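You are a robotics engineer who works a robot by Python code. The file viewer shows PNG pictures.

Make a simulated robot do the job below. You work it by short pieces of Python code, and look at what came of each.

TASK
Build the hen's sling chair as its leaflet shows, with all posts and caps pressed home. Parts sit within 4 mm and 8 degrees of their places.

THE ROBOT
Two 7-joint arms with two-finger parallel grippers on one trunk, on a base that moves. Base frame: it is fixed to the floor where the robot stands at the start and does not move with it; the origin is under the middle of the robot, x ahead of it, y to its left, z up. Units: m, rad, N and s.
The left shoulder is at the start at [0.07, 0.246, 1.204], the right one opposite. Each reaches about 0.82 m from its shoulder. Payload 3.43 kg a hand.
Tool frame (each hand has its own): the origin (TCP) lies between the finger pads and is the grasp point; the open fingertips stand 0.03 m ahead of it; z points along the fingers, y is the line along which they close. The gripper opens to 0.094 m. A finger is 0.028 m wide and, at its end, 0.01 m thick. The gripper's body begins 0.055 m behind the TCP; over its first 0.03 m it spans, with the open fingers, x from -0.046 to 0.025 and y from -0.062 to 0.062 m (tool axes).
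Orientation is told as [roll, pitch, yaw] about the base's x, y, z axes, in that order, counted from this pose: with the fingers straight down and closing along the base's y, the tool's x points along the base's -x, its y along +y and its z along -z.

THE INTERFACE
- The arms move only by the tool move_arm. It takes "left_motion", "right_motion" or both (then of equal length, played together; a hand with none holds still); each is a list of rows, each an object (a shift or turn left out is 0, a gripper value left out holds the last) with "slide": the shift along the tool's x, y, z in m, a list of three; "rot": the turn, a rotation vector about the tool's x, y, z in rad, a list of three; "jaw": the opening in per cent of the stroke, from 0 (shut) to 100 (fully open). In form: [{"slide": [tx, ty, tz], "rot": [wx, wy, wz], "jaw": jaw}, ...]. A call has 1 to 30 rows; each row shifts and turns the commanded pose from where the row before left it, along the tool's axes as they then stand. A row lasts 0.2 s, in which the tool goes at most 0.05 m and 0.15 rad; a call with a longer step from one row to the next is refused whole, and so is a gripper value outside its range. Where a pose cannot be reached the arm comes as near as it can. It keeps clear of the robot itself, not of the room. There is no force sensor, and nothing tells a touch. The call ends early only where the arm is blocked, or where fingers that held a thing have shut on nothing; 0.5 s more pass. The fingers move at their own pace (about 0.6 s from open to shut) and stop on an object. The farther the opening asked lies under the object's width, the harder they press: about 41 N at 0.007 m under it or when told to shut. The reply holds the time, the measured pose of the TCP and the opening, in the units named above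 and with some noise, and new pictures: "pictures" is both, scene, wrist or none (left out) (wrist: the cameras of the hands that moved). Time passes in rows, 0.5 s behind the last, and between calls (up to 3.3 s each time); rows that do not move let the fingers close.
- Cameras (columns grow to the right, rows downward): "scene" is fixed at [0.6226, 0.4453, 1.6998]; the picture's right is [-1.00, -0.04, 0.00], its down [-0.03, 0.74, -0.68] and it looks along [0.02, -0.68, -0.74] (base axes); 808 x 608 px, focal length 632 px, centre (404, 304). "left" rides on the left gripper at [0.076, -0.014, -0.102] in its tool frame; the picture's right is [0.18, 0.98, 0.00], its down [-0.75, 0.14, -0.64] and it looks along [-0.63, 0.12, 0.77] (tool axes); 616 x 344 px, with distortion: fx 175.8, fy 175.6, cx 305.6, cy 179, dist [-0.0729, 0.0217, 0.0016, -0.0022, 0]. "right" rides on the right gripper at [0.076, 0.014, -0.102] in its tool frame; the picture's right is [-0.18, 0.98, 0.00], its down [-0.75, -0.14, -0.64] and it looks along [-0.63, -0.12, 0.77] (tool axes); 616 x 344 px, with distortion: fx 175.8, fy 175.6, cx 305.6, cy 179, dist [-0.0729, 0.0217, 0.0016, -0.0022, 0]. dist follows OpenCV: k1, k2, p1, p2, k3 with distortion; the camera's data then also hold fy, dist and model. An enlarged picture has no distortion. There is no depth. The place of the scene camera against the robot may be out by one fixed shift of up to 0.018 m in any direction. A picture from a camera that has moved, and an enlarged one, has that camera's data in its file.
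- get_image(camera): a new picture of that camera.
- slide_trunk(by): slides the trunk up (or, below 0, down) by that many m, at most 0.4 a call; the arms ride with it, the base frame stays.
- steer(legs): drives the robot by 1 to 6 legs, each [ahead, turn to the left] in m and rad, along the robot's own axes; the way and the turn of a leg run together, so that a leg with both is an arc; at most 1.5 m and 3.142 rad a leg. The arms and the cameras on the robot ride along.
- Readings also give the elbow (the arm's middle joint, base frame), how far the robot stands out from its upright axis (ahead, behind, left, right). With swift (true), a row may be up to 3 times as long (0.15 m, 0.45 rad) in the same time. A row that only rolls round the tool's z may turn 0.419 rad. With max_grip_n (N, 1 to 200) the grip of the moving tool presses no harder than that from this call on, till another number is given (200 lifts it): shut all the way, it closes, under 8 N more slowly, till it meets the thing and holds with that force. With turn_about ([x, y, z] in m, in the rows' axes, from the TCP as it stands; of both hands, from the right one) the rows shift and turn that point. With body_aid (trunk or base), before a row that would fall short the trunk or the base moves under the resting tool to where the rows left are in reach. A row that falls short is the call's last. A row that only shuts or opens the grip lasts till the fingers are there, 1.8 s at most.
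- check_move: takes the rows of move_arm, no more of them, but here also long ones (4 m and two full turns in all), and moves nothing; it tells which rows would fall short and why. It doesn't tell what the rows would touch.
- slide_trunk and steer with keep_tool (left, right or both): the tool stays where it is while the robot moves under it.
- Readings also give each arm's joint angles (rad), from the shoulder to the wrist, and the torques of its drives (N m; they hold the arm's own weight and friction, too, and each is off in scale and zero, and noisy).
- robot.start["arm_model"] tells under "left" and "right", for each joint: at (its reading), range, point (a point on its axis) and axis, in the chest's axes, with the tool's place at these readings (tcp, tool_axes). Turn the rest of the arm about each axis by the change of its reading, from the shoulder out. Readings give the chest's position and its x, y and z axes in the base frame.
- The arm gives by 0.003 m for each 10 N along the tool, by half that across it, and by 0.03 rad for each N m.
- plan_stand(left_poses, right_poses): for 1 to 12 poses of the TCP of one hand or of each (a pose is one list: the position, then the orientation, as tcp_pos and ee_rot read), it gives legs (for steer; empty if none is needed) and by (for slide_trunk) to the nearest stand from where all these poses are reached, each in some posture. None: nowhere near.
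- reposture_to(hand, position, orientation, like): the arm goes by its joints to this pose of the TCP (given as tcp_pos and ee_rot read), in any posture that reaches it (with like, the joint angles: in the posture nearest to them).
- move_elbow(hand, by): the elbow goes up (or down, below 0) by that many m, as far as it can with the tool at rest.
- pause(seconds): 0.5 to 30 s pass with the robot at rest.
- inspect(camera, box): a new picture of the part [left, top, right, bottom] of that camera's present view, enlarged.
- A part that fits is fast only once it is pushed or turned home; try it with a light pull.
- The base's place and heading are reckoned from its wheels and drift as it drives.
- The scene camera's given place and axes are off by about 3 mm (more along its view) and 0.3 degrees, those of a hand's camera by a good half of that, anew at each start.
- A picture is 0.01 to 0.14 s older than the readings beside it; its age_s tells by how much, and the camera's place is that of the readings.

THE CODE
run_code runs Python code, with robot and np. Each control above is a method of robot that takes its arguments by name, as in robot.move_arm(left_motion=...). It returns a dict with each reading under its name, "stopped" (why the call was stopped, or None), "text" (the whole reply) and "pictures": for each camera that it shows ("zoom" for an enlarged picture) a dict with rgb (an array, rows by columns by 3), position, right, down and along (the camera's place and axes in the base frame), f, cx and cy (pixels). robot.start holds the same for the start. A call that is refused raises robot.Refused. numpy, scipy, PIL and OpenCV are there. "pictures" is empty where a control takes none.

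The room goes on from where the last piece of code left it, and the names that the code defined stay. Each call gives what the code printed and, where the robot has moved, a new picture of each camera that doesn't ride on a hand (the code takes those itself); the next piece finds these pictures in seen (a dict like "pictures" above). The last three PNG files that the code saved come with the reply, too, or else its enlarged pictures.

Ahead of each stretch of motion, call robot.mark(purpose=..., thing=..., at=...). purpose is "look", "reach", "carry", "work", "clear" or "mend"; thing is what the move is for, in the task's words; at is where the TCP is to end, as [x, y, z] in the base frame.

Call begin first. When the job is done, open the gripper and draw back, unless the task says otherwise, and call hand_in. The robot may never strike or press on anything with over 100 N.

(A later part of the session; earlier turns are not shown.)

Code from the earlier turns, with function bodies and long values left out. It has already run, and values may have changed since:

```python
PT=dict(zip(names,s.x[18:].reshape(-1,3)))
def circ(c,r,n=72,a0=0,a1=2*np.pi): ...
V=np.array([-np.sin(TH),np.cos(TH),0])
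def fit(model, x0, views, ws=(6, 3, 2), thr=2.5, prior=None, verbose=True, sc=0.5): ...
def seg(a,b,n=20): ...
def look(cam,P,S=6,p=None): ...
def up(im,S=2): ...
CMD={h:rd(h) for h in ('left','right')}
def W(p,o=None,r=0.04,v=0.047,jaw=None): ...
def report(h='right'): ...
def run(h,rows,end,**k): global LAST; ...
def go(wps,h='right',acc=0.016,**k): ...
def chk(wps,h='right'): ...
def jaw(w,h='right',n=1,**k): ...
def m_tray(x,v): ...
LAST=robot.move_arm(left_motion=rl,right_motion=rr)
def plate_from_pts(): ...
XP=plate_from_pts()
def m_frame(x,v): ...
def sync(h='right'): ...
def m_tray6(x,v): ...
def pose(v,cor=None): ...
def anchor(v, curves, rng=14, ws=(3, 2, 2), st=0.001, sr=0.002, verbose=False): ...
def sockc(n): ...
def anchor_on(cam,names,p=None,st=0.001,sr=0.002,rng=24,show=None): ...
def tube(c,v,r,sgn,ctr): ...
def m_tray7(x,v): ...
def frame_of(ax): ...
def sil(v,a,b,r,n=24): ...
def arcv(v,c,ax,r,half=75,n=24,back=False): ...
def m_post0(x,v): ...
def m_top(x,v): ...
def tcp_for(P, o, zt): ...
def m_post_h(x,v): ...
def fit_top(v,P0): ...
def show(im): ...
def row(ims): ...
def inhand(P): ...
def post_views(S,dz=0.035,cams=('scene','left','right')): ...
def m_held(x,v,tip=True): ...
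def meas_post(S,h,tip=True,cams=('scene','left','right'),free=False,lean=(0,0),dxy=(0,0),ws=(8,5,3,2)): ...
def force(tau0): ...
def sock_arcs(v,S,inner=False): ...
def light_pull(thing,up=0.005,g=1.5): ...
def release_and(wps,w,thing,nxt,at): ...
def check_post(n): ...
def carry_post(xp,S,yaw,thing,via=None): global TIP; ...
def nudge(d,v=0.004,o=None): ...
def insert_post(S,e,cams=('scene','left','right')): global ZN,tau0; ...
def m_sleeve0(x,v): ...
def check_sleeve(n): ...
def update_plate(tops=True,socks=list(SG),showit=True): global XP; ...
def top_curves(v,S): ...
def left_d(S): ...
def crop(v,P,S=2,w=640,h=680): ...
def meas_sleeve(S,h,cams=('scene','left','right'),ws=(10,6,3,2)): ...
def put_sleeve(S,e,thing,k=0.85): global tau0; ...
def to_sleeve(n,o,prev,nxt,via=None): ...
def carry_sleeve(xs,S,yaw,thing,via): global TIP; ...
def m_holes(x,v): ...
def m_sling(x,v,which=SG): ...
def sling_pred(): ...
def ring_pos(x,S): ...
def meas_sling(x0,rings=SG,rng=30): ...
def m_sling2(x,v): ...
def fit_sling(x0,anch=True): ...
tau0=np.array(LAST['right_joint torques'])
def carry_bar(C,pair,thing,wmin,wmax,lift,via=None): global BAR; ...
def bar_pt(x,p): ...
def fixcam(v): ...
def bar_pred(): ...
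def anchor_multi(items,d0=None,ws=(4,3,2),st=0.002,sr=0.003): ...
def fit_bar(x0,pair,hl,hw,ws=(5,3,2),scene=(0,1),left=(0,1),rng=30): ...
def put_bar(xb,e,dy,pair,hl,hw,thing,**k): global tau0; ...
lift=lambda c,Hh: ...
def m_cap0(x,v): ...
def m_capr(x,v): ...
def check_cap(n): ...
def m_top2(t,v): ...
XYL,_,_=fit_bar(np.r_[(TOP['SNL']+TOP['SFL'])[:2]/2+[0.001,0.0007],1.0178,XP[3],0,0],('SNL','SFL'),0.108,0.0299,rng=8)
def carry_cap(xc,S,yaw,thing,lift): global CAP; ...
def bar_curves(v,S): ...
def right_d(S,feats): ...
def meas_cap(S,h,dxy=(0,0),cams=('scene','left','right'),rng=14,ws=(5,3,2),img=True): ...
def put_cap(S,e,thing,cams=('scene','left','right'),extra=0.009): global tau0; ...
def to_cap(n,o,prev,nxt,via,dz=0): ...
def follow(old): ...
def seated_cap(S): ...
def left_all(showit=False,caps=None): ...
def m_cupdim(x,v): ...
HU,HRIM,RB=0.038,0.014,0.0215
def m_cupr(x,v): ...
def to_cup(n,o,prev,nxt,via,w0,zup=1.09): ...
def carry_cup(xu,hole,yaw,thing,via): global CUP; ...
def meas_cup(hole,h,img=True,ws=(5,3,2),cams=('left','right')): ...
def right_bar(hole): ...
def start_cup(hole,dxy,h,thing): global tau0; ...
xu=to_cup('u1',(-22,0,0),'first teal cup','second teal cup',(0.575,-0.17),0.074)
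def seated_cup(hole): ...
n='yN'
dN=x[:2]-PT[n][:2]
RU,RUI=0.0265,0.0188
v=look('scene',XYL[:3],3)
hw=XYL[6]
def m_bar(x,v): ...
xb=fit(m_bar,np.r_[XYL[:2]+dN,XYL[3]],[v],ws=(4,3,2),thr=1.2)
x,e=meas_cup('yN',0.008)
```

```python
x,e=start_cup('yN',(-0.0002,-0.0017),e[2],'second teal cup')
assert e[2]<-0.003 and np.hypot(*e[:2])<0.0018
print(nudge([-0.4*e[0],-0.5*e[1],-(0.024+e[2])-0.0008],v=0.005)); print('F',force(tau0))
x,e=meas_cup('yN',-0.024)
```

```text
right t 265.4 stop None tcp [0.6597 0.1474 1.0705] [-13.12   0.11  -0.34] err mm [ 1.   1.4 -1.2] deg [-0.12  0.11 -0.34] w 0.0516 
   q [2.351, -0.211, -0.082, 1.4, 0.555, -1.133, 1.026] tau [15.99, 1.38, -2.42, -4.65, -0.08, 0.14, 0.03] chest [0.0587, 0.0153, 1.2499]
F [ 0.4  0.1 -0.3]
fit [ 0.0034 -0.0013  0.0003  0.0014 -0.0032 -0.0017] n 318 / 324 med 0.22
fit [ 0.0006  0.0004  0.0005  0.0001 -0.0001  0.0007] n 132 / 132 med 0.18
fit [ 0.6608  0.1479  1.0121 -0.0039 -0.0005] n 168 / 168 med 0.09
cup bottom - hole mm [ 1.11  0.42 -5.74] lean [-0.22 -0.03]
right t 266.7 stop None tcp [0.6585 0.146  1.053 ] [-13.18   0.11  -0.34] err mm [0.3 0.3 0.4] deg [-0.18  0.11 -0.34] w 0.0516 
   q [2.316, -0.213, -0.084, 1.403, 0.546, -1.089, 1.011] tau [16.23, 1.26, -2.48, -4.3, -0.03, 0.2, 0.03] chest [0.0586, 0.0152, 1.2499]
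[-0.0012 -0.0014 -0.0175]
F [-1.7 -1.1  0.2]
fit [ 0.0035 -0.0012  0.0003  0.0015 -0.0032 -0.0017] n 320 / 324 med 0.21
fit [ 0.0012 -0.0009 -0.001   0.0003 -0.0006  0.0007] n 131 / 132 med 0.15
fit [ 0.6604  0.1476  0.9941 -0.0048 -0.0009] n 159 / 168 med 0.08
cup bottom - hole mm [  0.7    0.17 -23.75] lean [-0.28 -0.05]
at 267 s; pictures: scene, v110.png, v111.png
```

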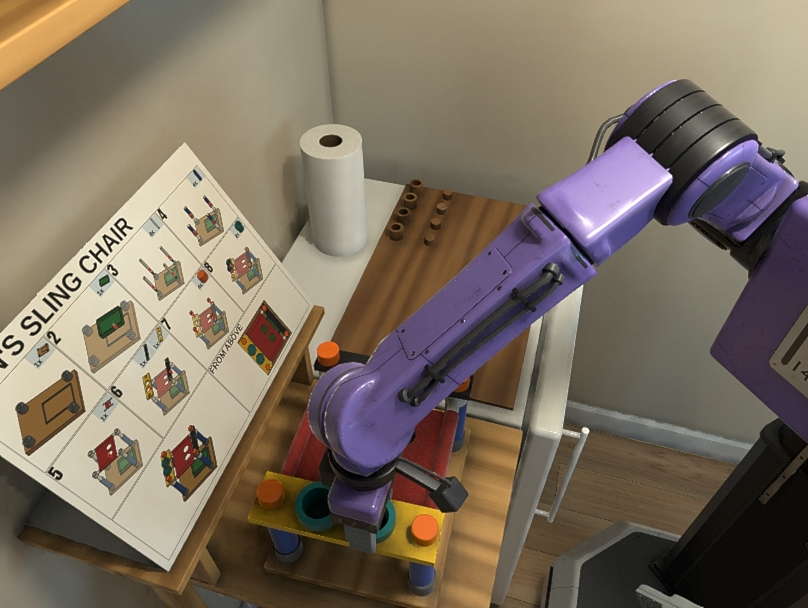

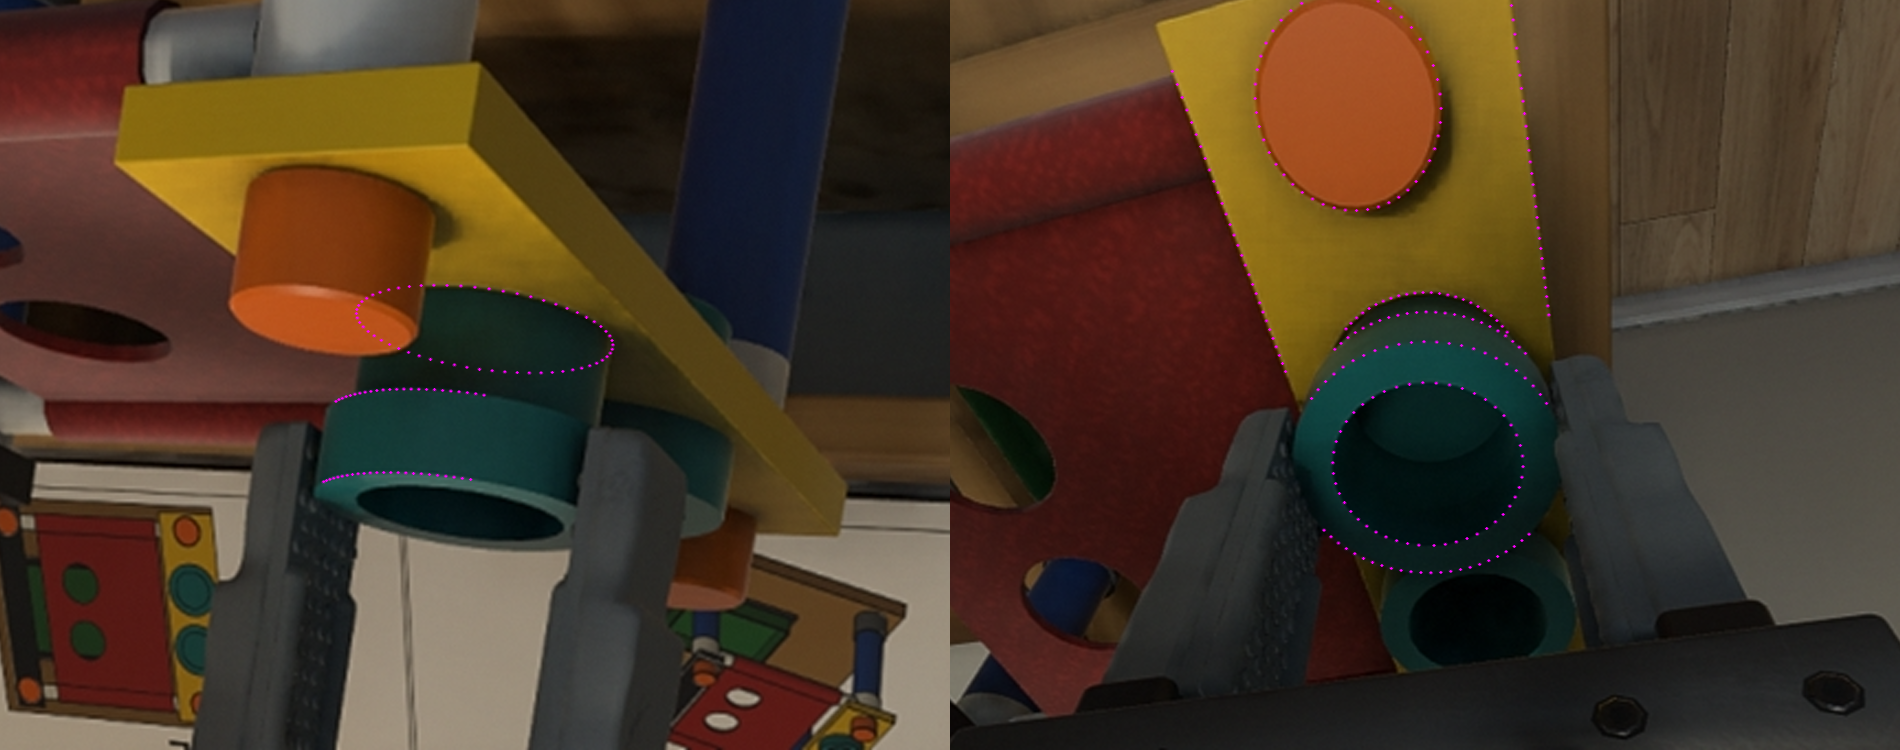

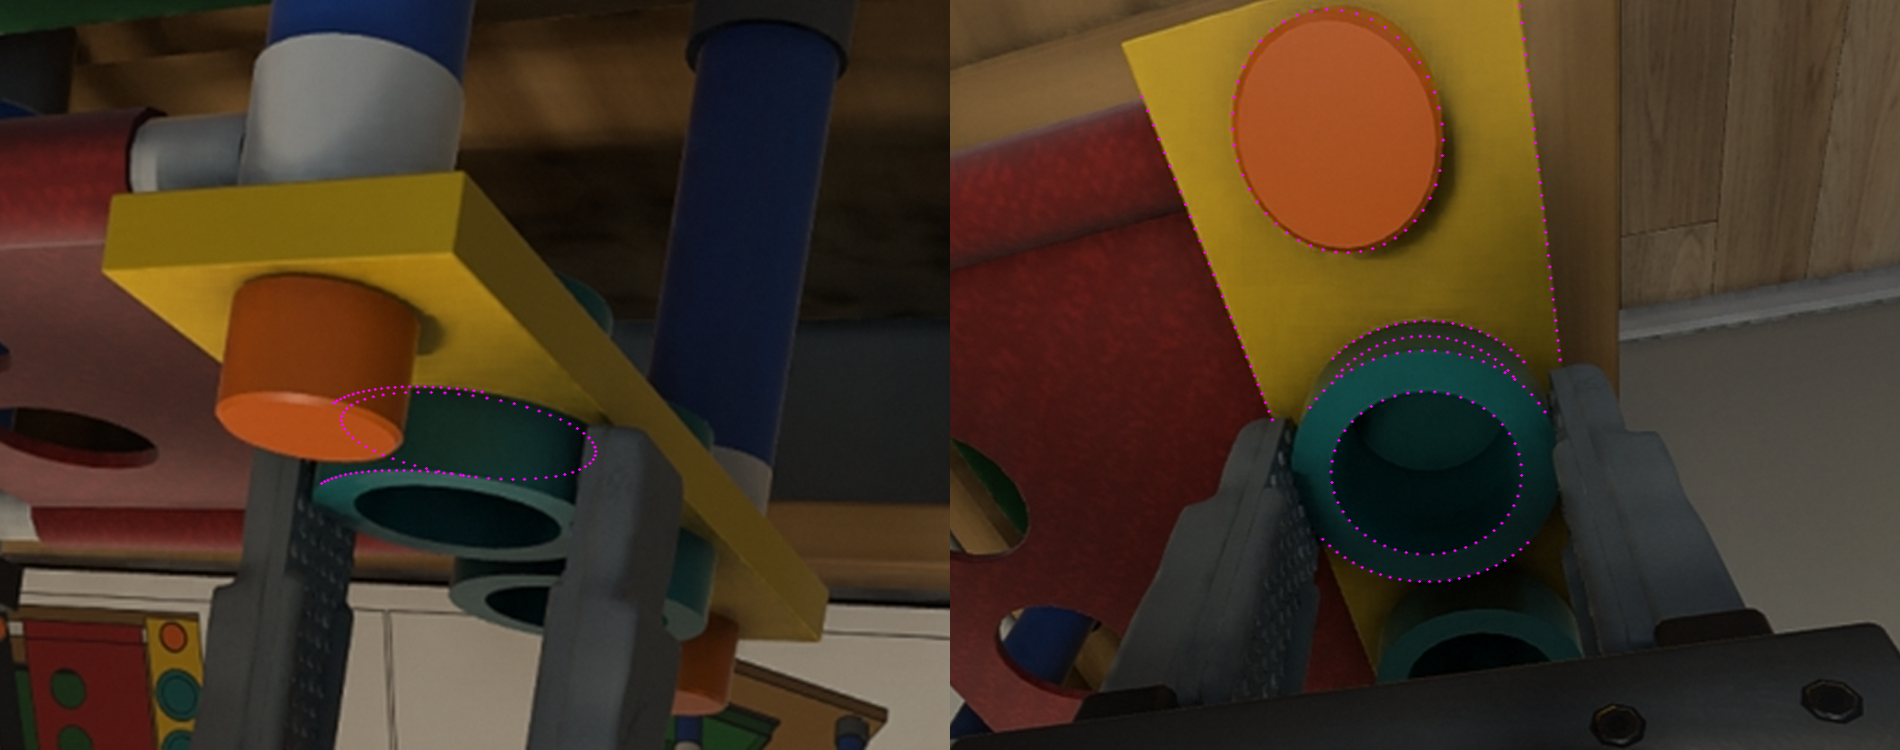

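```python
c=CMD['right']; E=[0.52,-0.15,1.16]
wps=[W([c[0],c[1],1.11],r=0.03),W(E)]
assert 'every row' in chk(wps)
robot.mark(purpose='clear',thing='second teal cup',at=E)
jaw(0.074,max_grip_n=200); go(wps)
old=XP.copy(); update_plate(socks=['SFL','SNL','SNR'],showit=False); follow(old)
a=row([seated_cup('yN'),seated_cup('yF')])
b=row([seated_cap(S)[:,:440] for S in ('SFR','SNR','SNL','SFL')])
show(np.vstack([a,np.pad(b,((0,0),(0,a.shape[1]-b.shape[1]),(0,0)))]))
v=look('scene',[0.74,0.02,1.0],1.6); show(up(v['rgb'],2))
v=look('left',[0.66,0.04,0.98],2.6); show(up(v['rgb'][::-1,::-1].copy(),3))
```

```text
11 rows: every row is in reach
right t 267.5 stop None tcp [0.6579 0.146  1.0521] [-13.18   0.23  -0.34] err mm [-0.3  0.3 -0.5] deg [-0.18  0.23 -0.34] w 0.0736 
   q [2.318, -0.213, -0.084, 1.408, 0.545, -1.086, 1.009] tau [16.17, 1.55, -2.47, -4.76, 0.01, 0.11, 0.01] chest [0.0585, 0.0152, 1.2499]
right t 272.3 stop None tcp [ 0.5189 -0.1481  1.1583] [-13.12   0.23  -0.23] err mm [-1.1  1.9 -1.7] deg [-0.12  0.23 -0.23] w 0.0736 
   q [1.993, 1.796, 1.536, 2.372, -0.422, -2.442, 2.32] tau [3.65, -5.83, 4.34, -1.48, 0.07, -0.01, 0.08] chest [0.0585, 0.015, 1.2504]
fit [ 0.6696  0.0396  0.8941 -0.1938] n 172 / 180 med 0.6
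plate moved mm [0.01 0.01 0.  ] deg -0.005
fit [ 0.0035 -0.0011  0.0004  0.0018 -0.0035 -0.0016] n 320 / 324 med 0.23
fit [ 0.6599  0.1475  1.018   0.0015 -0.0004  0.0265  0.0188] n 258 / 264 med 0.14
yN rim underside - hole [0.23 0.02 0.18] [ 0.09 -0.02]
fit [ 0.0034 -0.0012  0.0004  0.0017 -0.0034 -0.0016] n 317 / 324 med 0.22
fit [ 0.7217  0.1354  1.0178  0.002  -0.0014  0.0265  0.0188] n 258 / 264 med 0.15
yF rim underside - hole [ 1.16 -0.2   0.05] [ 0.11 -0.08]
fit [ 0.0034 -0.0012  0.0004  0.0017 -0.0033 -0.0015] n 318 / 324 med 0.22
fit [ 0.7379 -0.0812  1.0186  0.0011 -0.0027] n 240 / 240 med 0.19
SFR cap - post top [  0.21  -0.48 -14.27] [ 0.06 -0.15]
fit [ 0.0035 -0.0012  0.0004  0.0018 -0.0035 -0.0016] n 318 / 324 med 0.23
fit [ 0.5611 -0.0464  1.0191 -0.0003  0.    ] n 240 / 240 med 0.14
SNR cap - post top [  0.02  -0.26 -13.8 ] [-0.02  0.  ]
fit [ 0.0034 -0.0011  0.0004  0.0018 -0.0034 -0.0015] n 319 / 324 med 0.23
fit [ 0.6016  0.1598  1.0189 -0.0005 -0.003 ] n 239 / 240 med 0.18
SNL cap - post top [  0.07  -0.12 -13.96] [-0.03 -0.17]
fit [ 0.0035 -0.0012  0.0004  0.0017 -0.0035 -0.0016] n 317 / 324 med 0.23
fit [ 0.7784  0.1251  1.0189 -0.0013  0.0001] n 235 / 240 med 0.23
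SFL cap - post top [  0.23  -0.17 -13.92] [-0.07  0.01]
at 272 s; pictures: scene, v112.png, v113.png, v114.png
```

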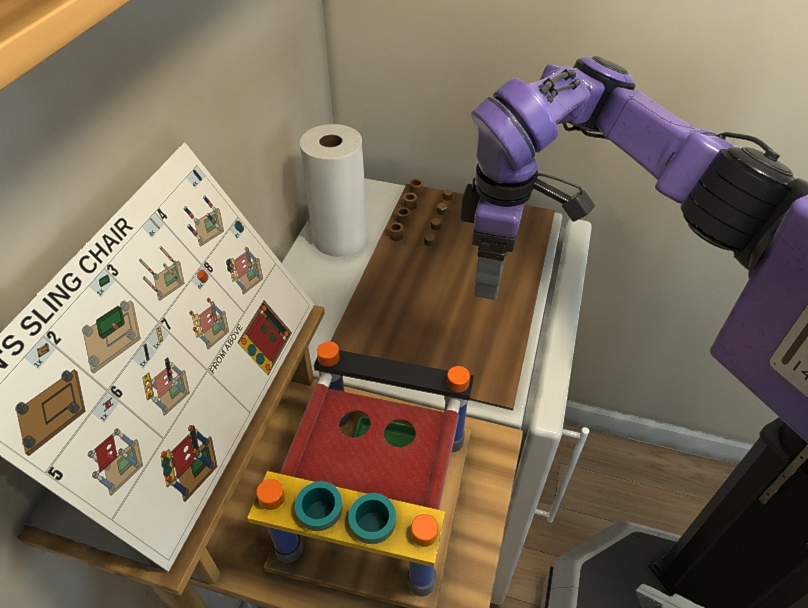

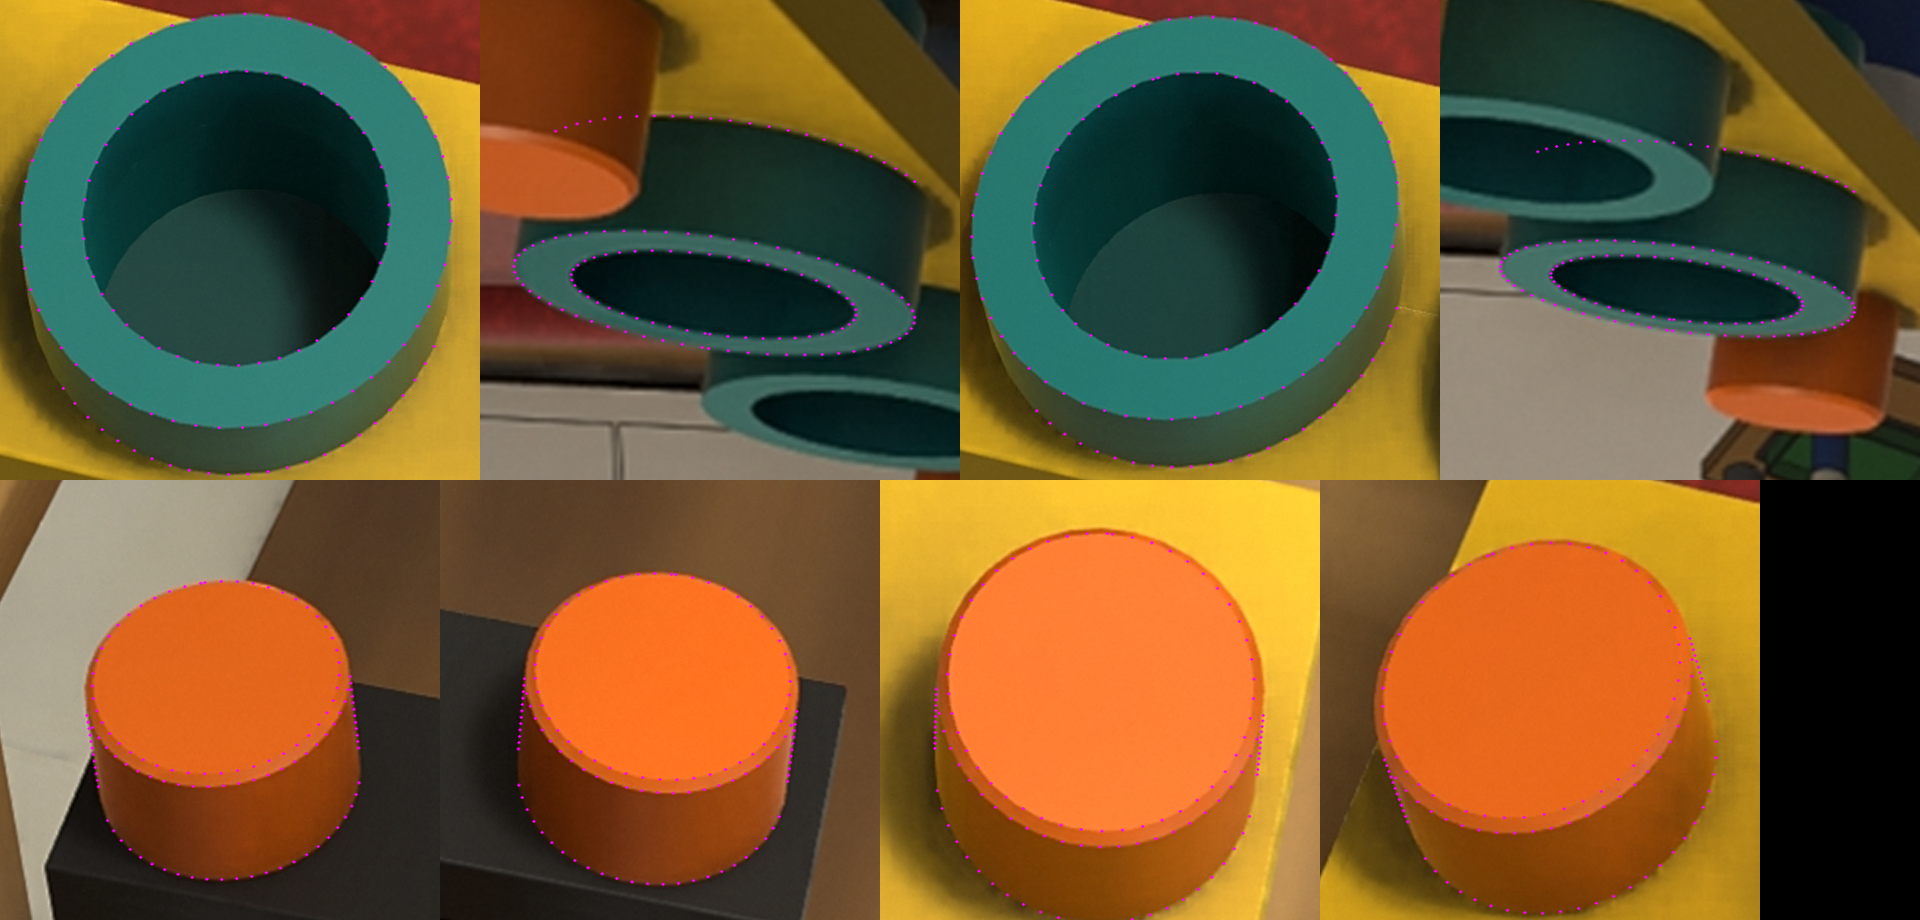

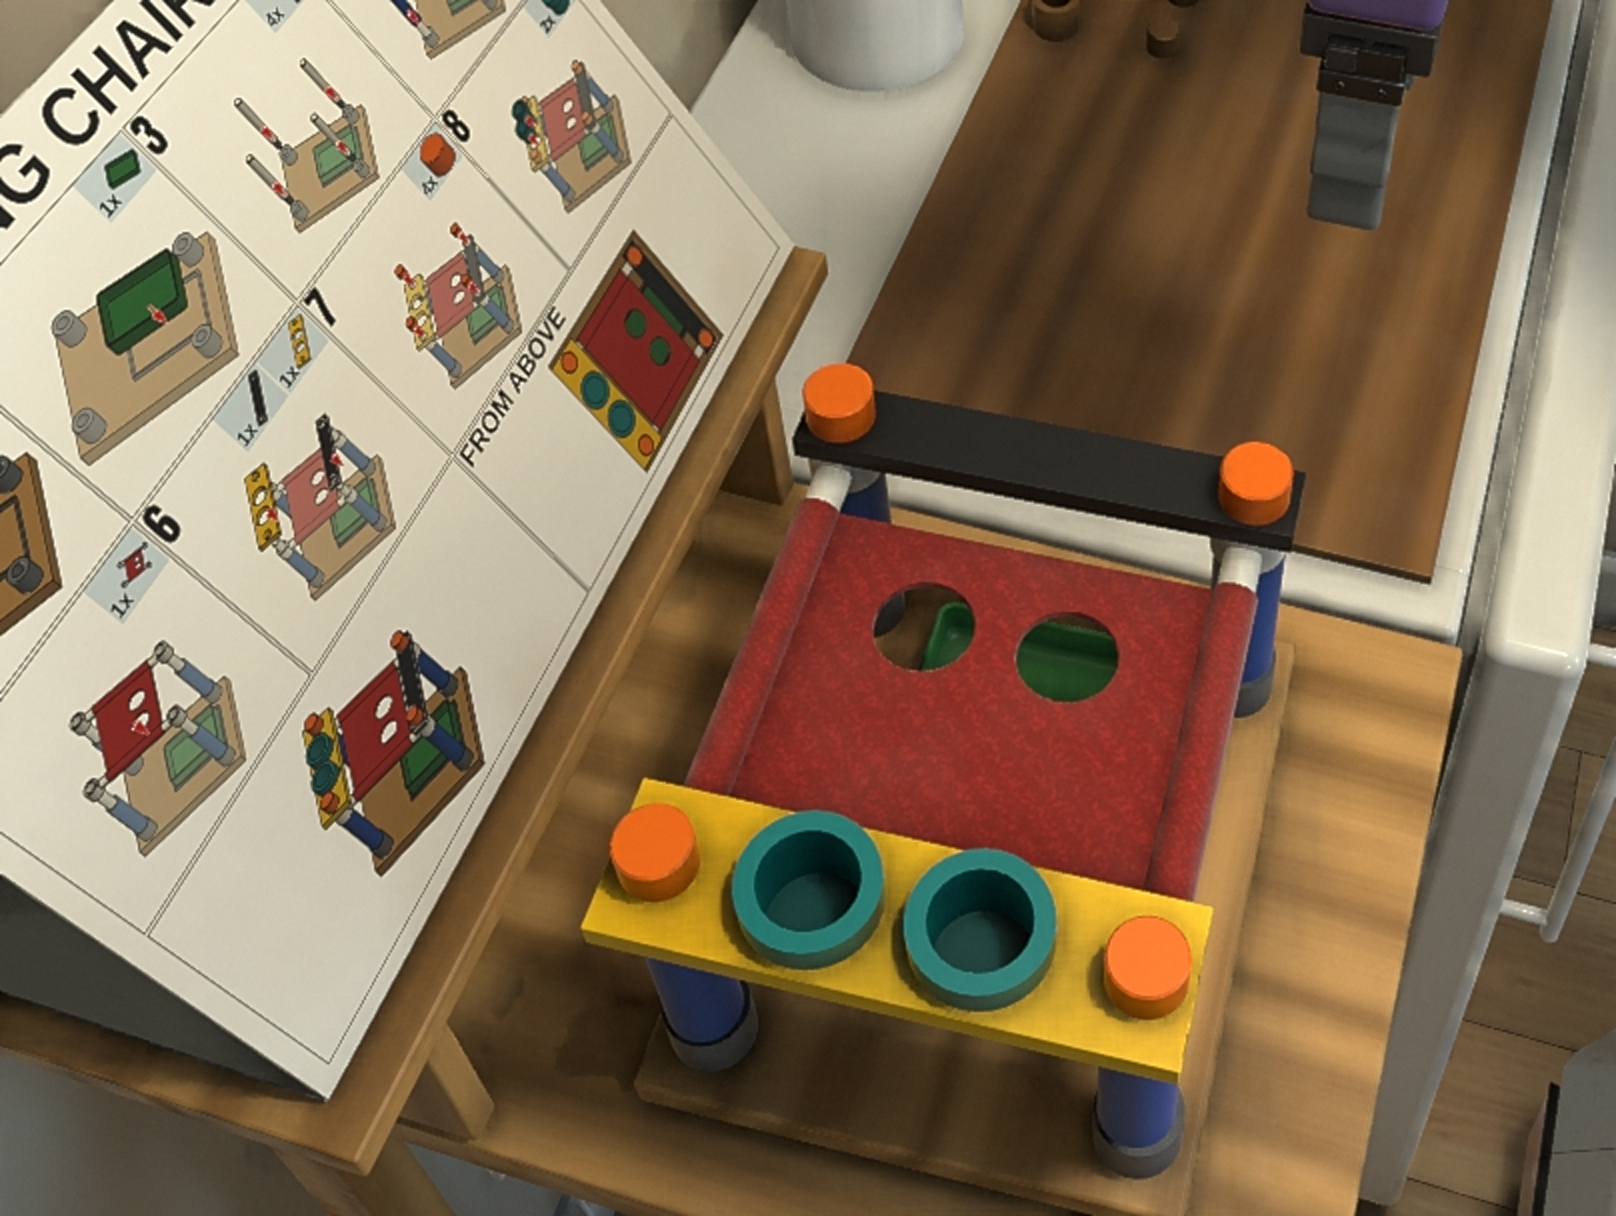

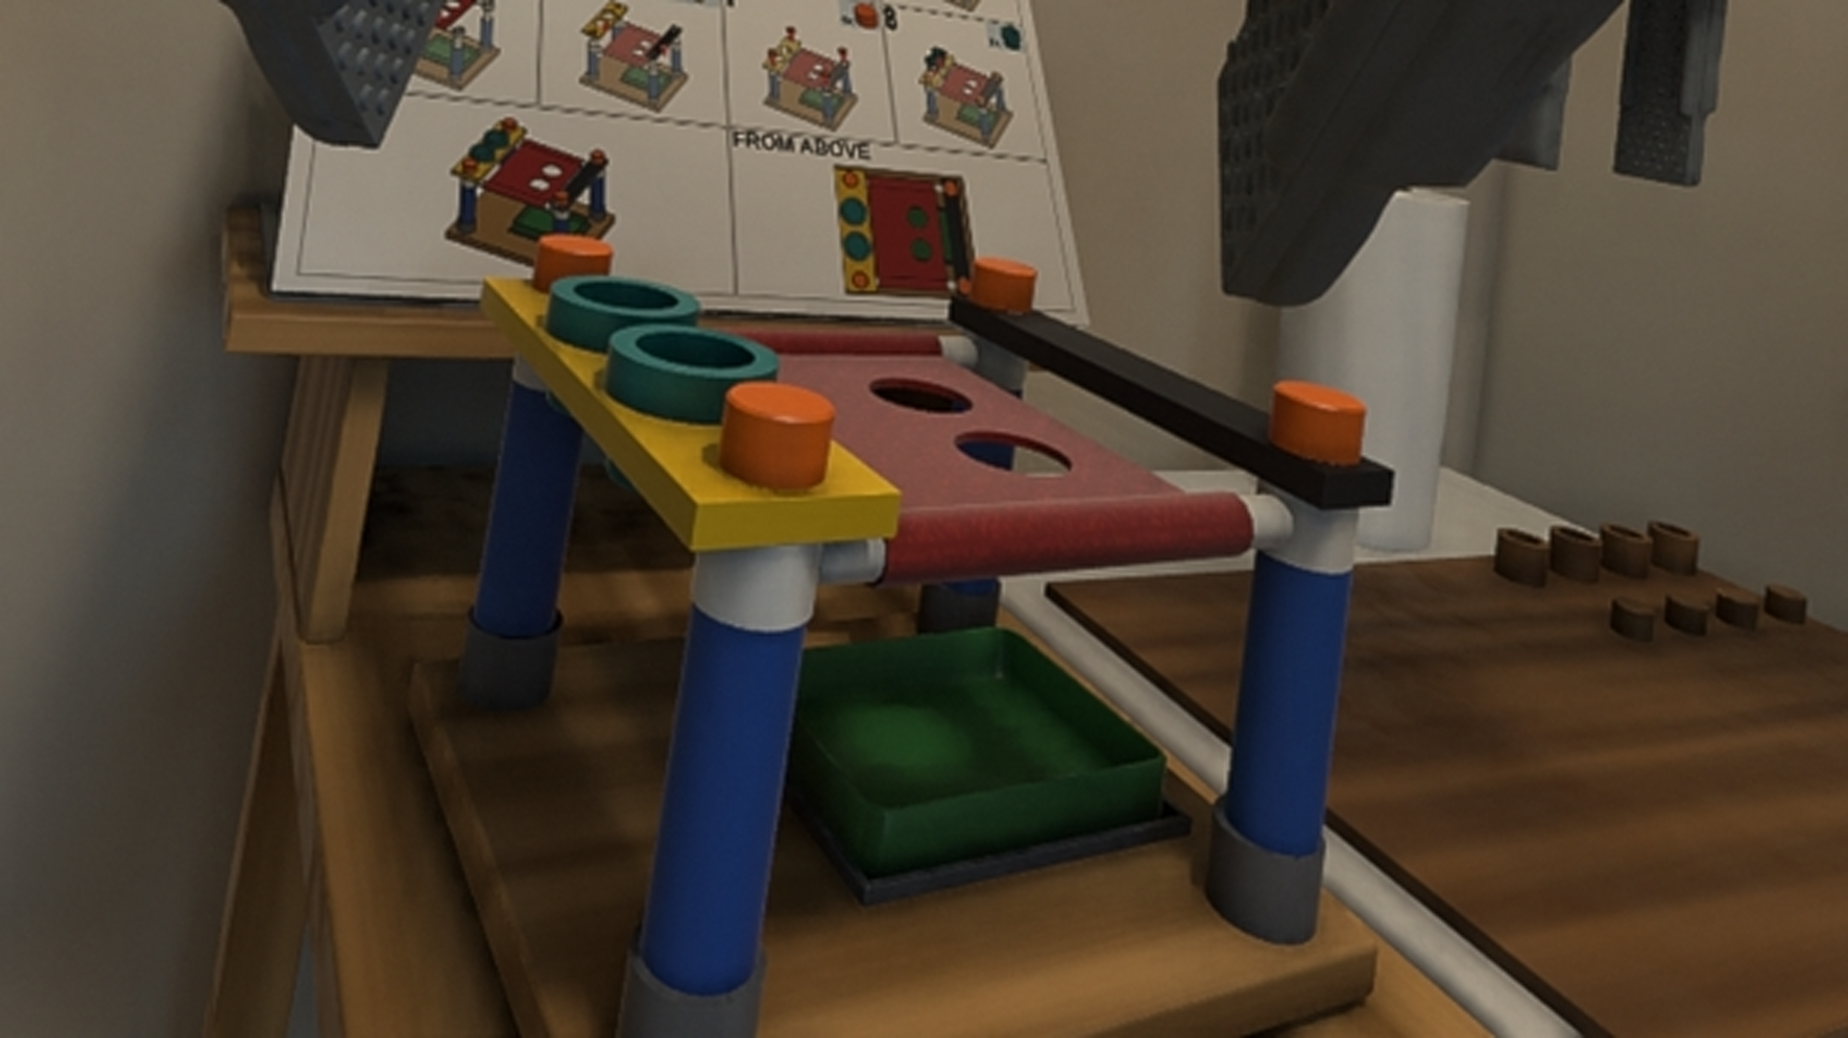

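```python
el=np.array(LAST['right_elbow']); print(el,'to wall',el@V+0.595, LAST['stopped']); print(LAST['text'])
```

```text
[ 0.365  -0.4241  1.2304] to wall 0.27419506795414783 None
clock: 272.3
left_tcp_pos: [0.4307, 0.3096, 1.1509]
left_ee_rot: [-0.001, -0.957, -0.786]
left_grip_width: 0.0939
left_joint angles: [2.063, 0.993, 1.059, 2.096, -0.682, -0.574, -0.538]
left_joint torques: [11.82, -2.31, 8.0, -1.54, 0.29, 0.78, -0.07]
left_elbow: [0.0166, 0.5436, 1.3225]
right_tcp_pos: [0.5189, -0.1481, 1.1583]
right_ee_rot: [-0.004, -0.004, -0.229]
right_grip_width: 0.0736
right_joint angles: [1.993, 1.796, 1.536, 2.372, -0.422, -2.442, 2.32]
right_joint torques: [3.65, -5.83, 4.34, -1.48, 0.07, -0.01, 0.08]
right_elbow: [0.365, -0.4241, 1.2304]
right joints allow a turn about the tool's z of: [0.698, -5.585]
trunk travel left (down, up): [-0.83, 0.01]
robot x, y, heading: [0.0544, 0.0176, 0.536]
stands out: [0.534, 0.272, 0.549, 0.601]
chest position: [0.0585, 0.015, 1.2504]
chest axes: [[0.8571, 0.5151, -0.0001], [-0.5151, 0.8571, 0.0001], [0.0001, 0.0, 1.0]]
at 272 s; pictures: none, as the robot has not moved
```

Request:
hand_in()

```text
Handed in.
```

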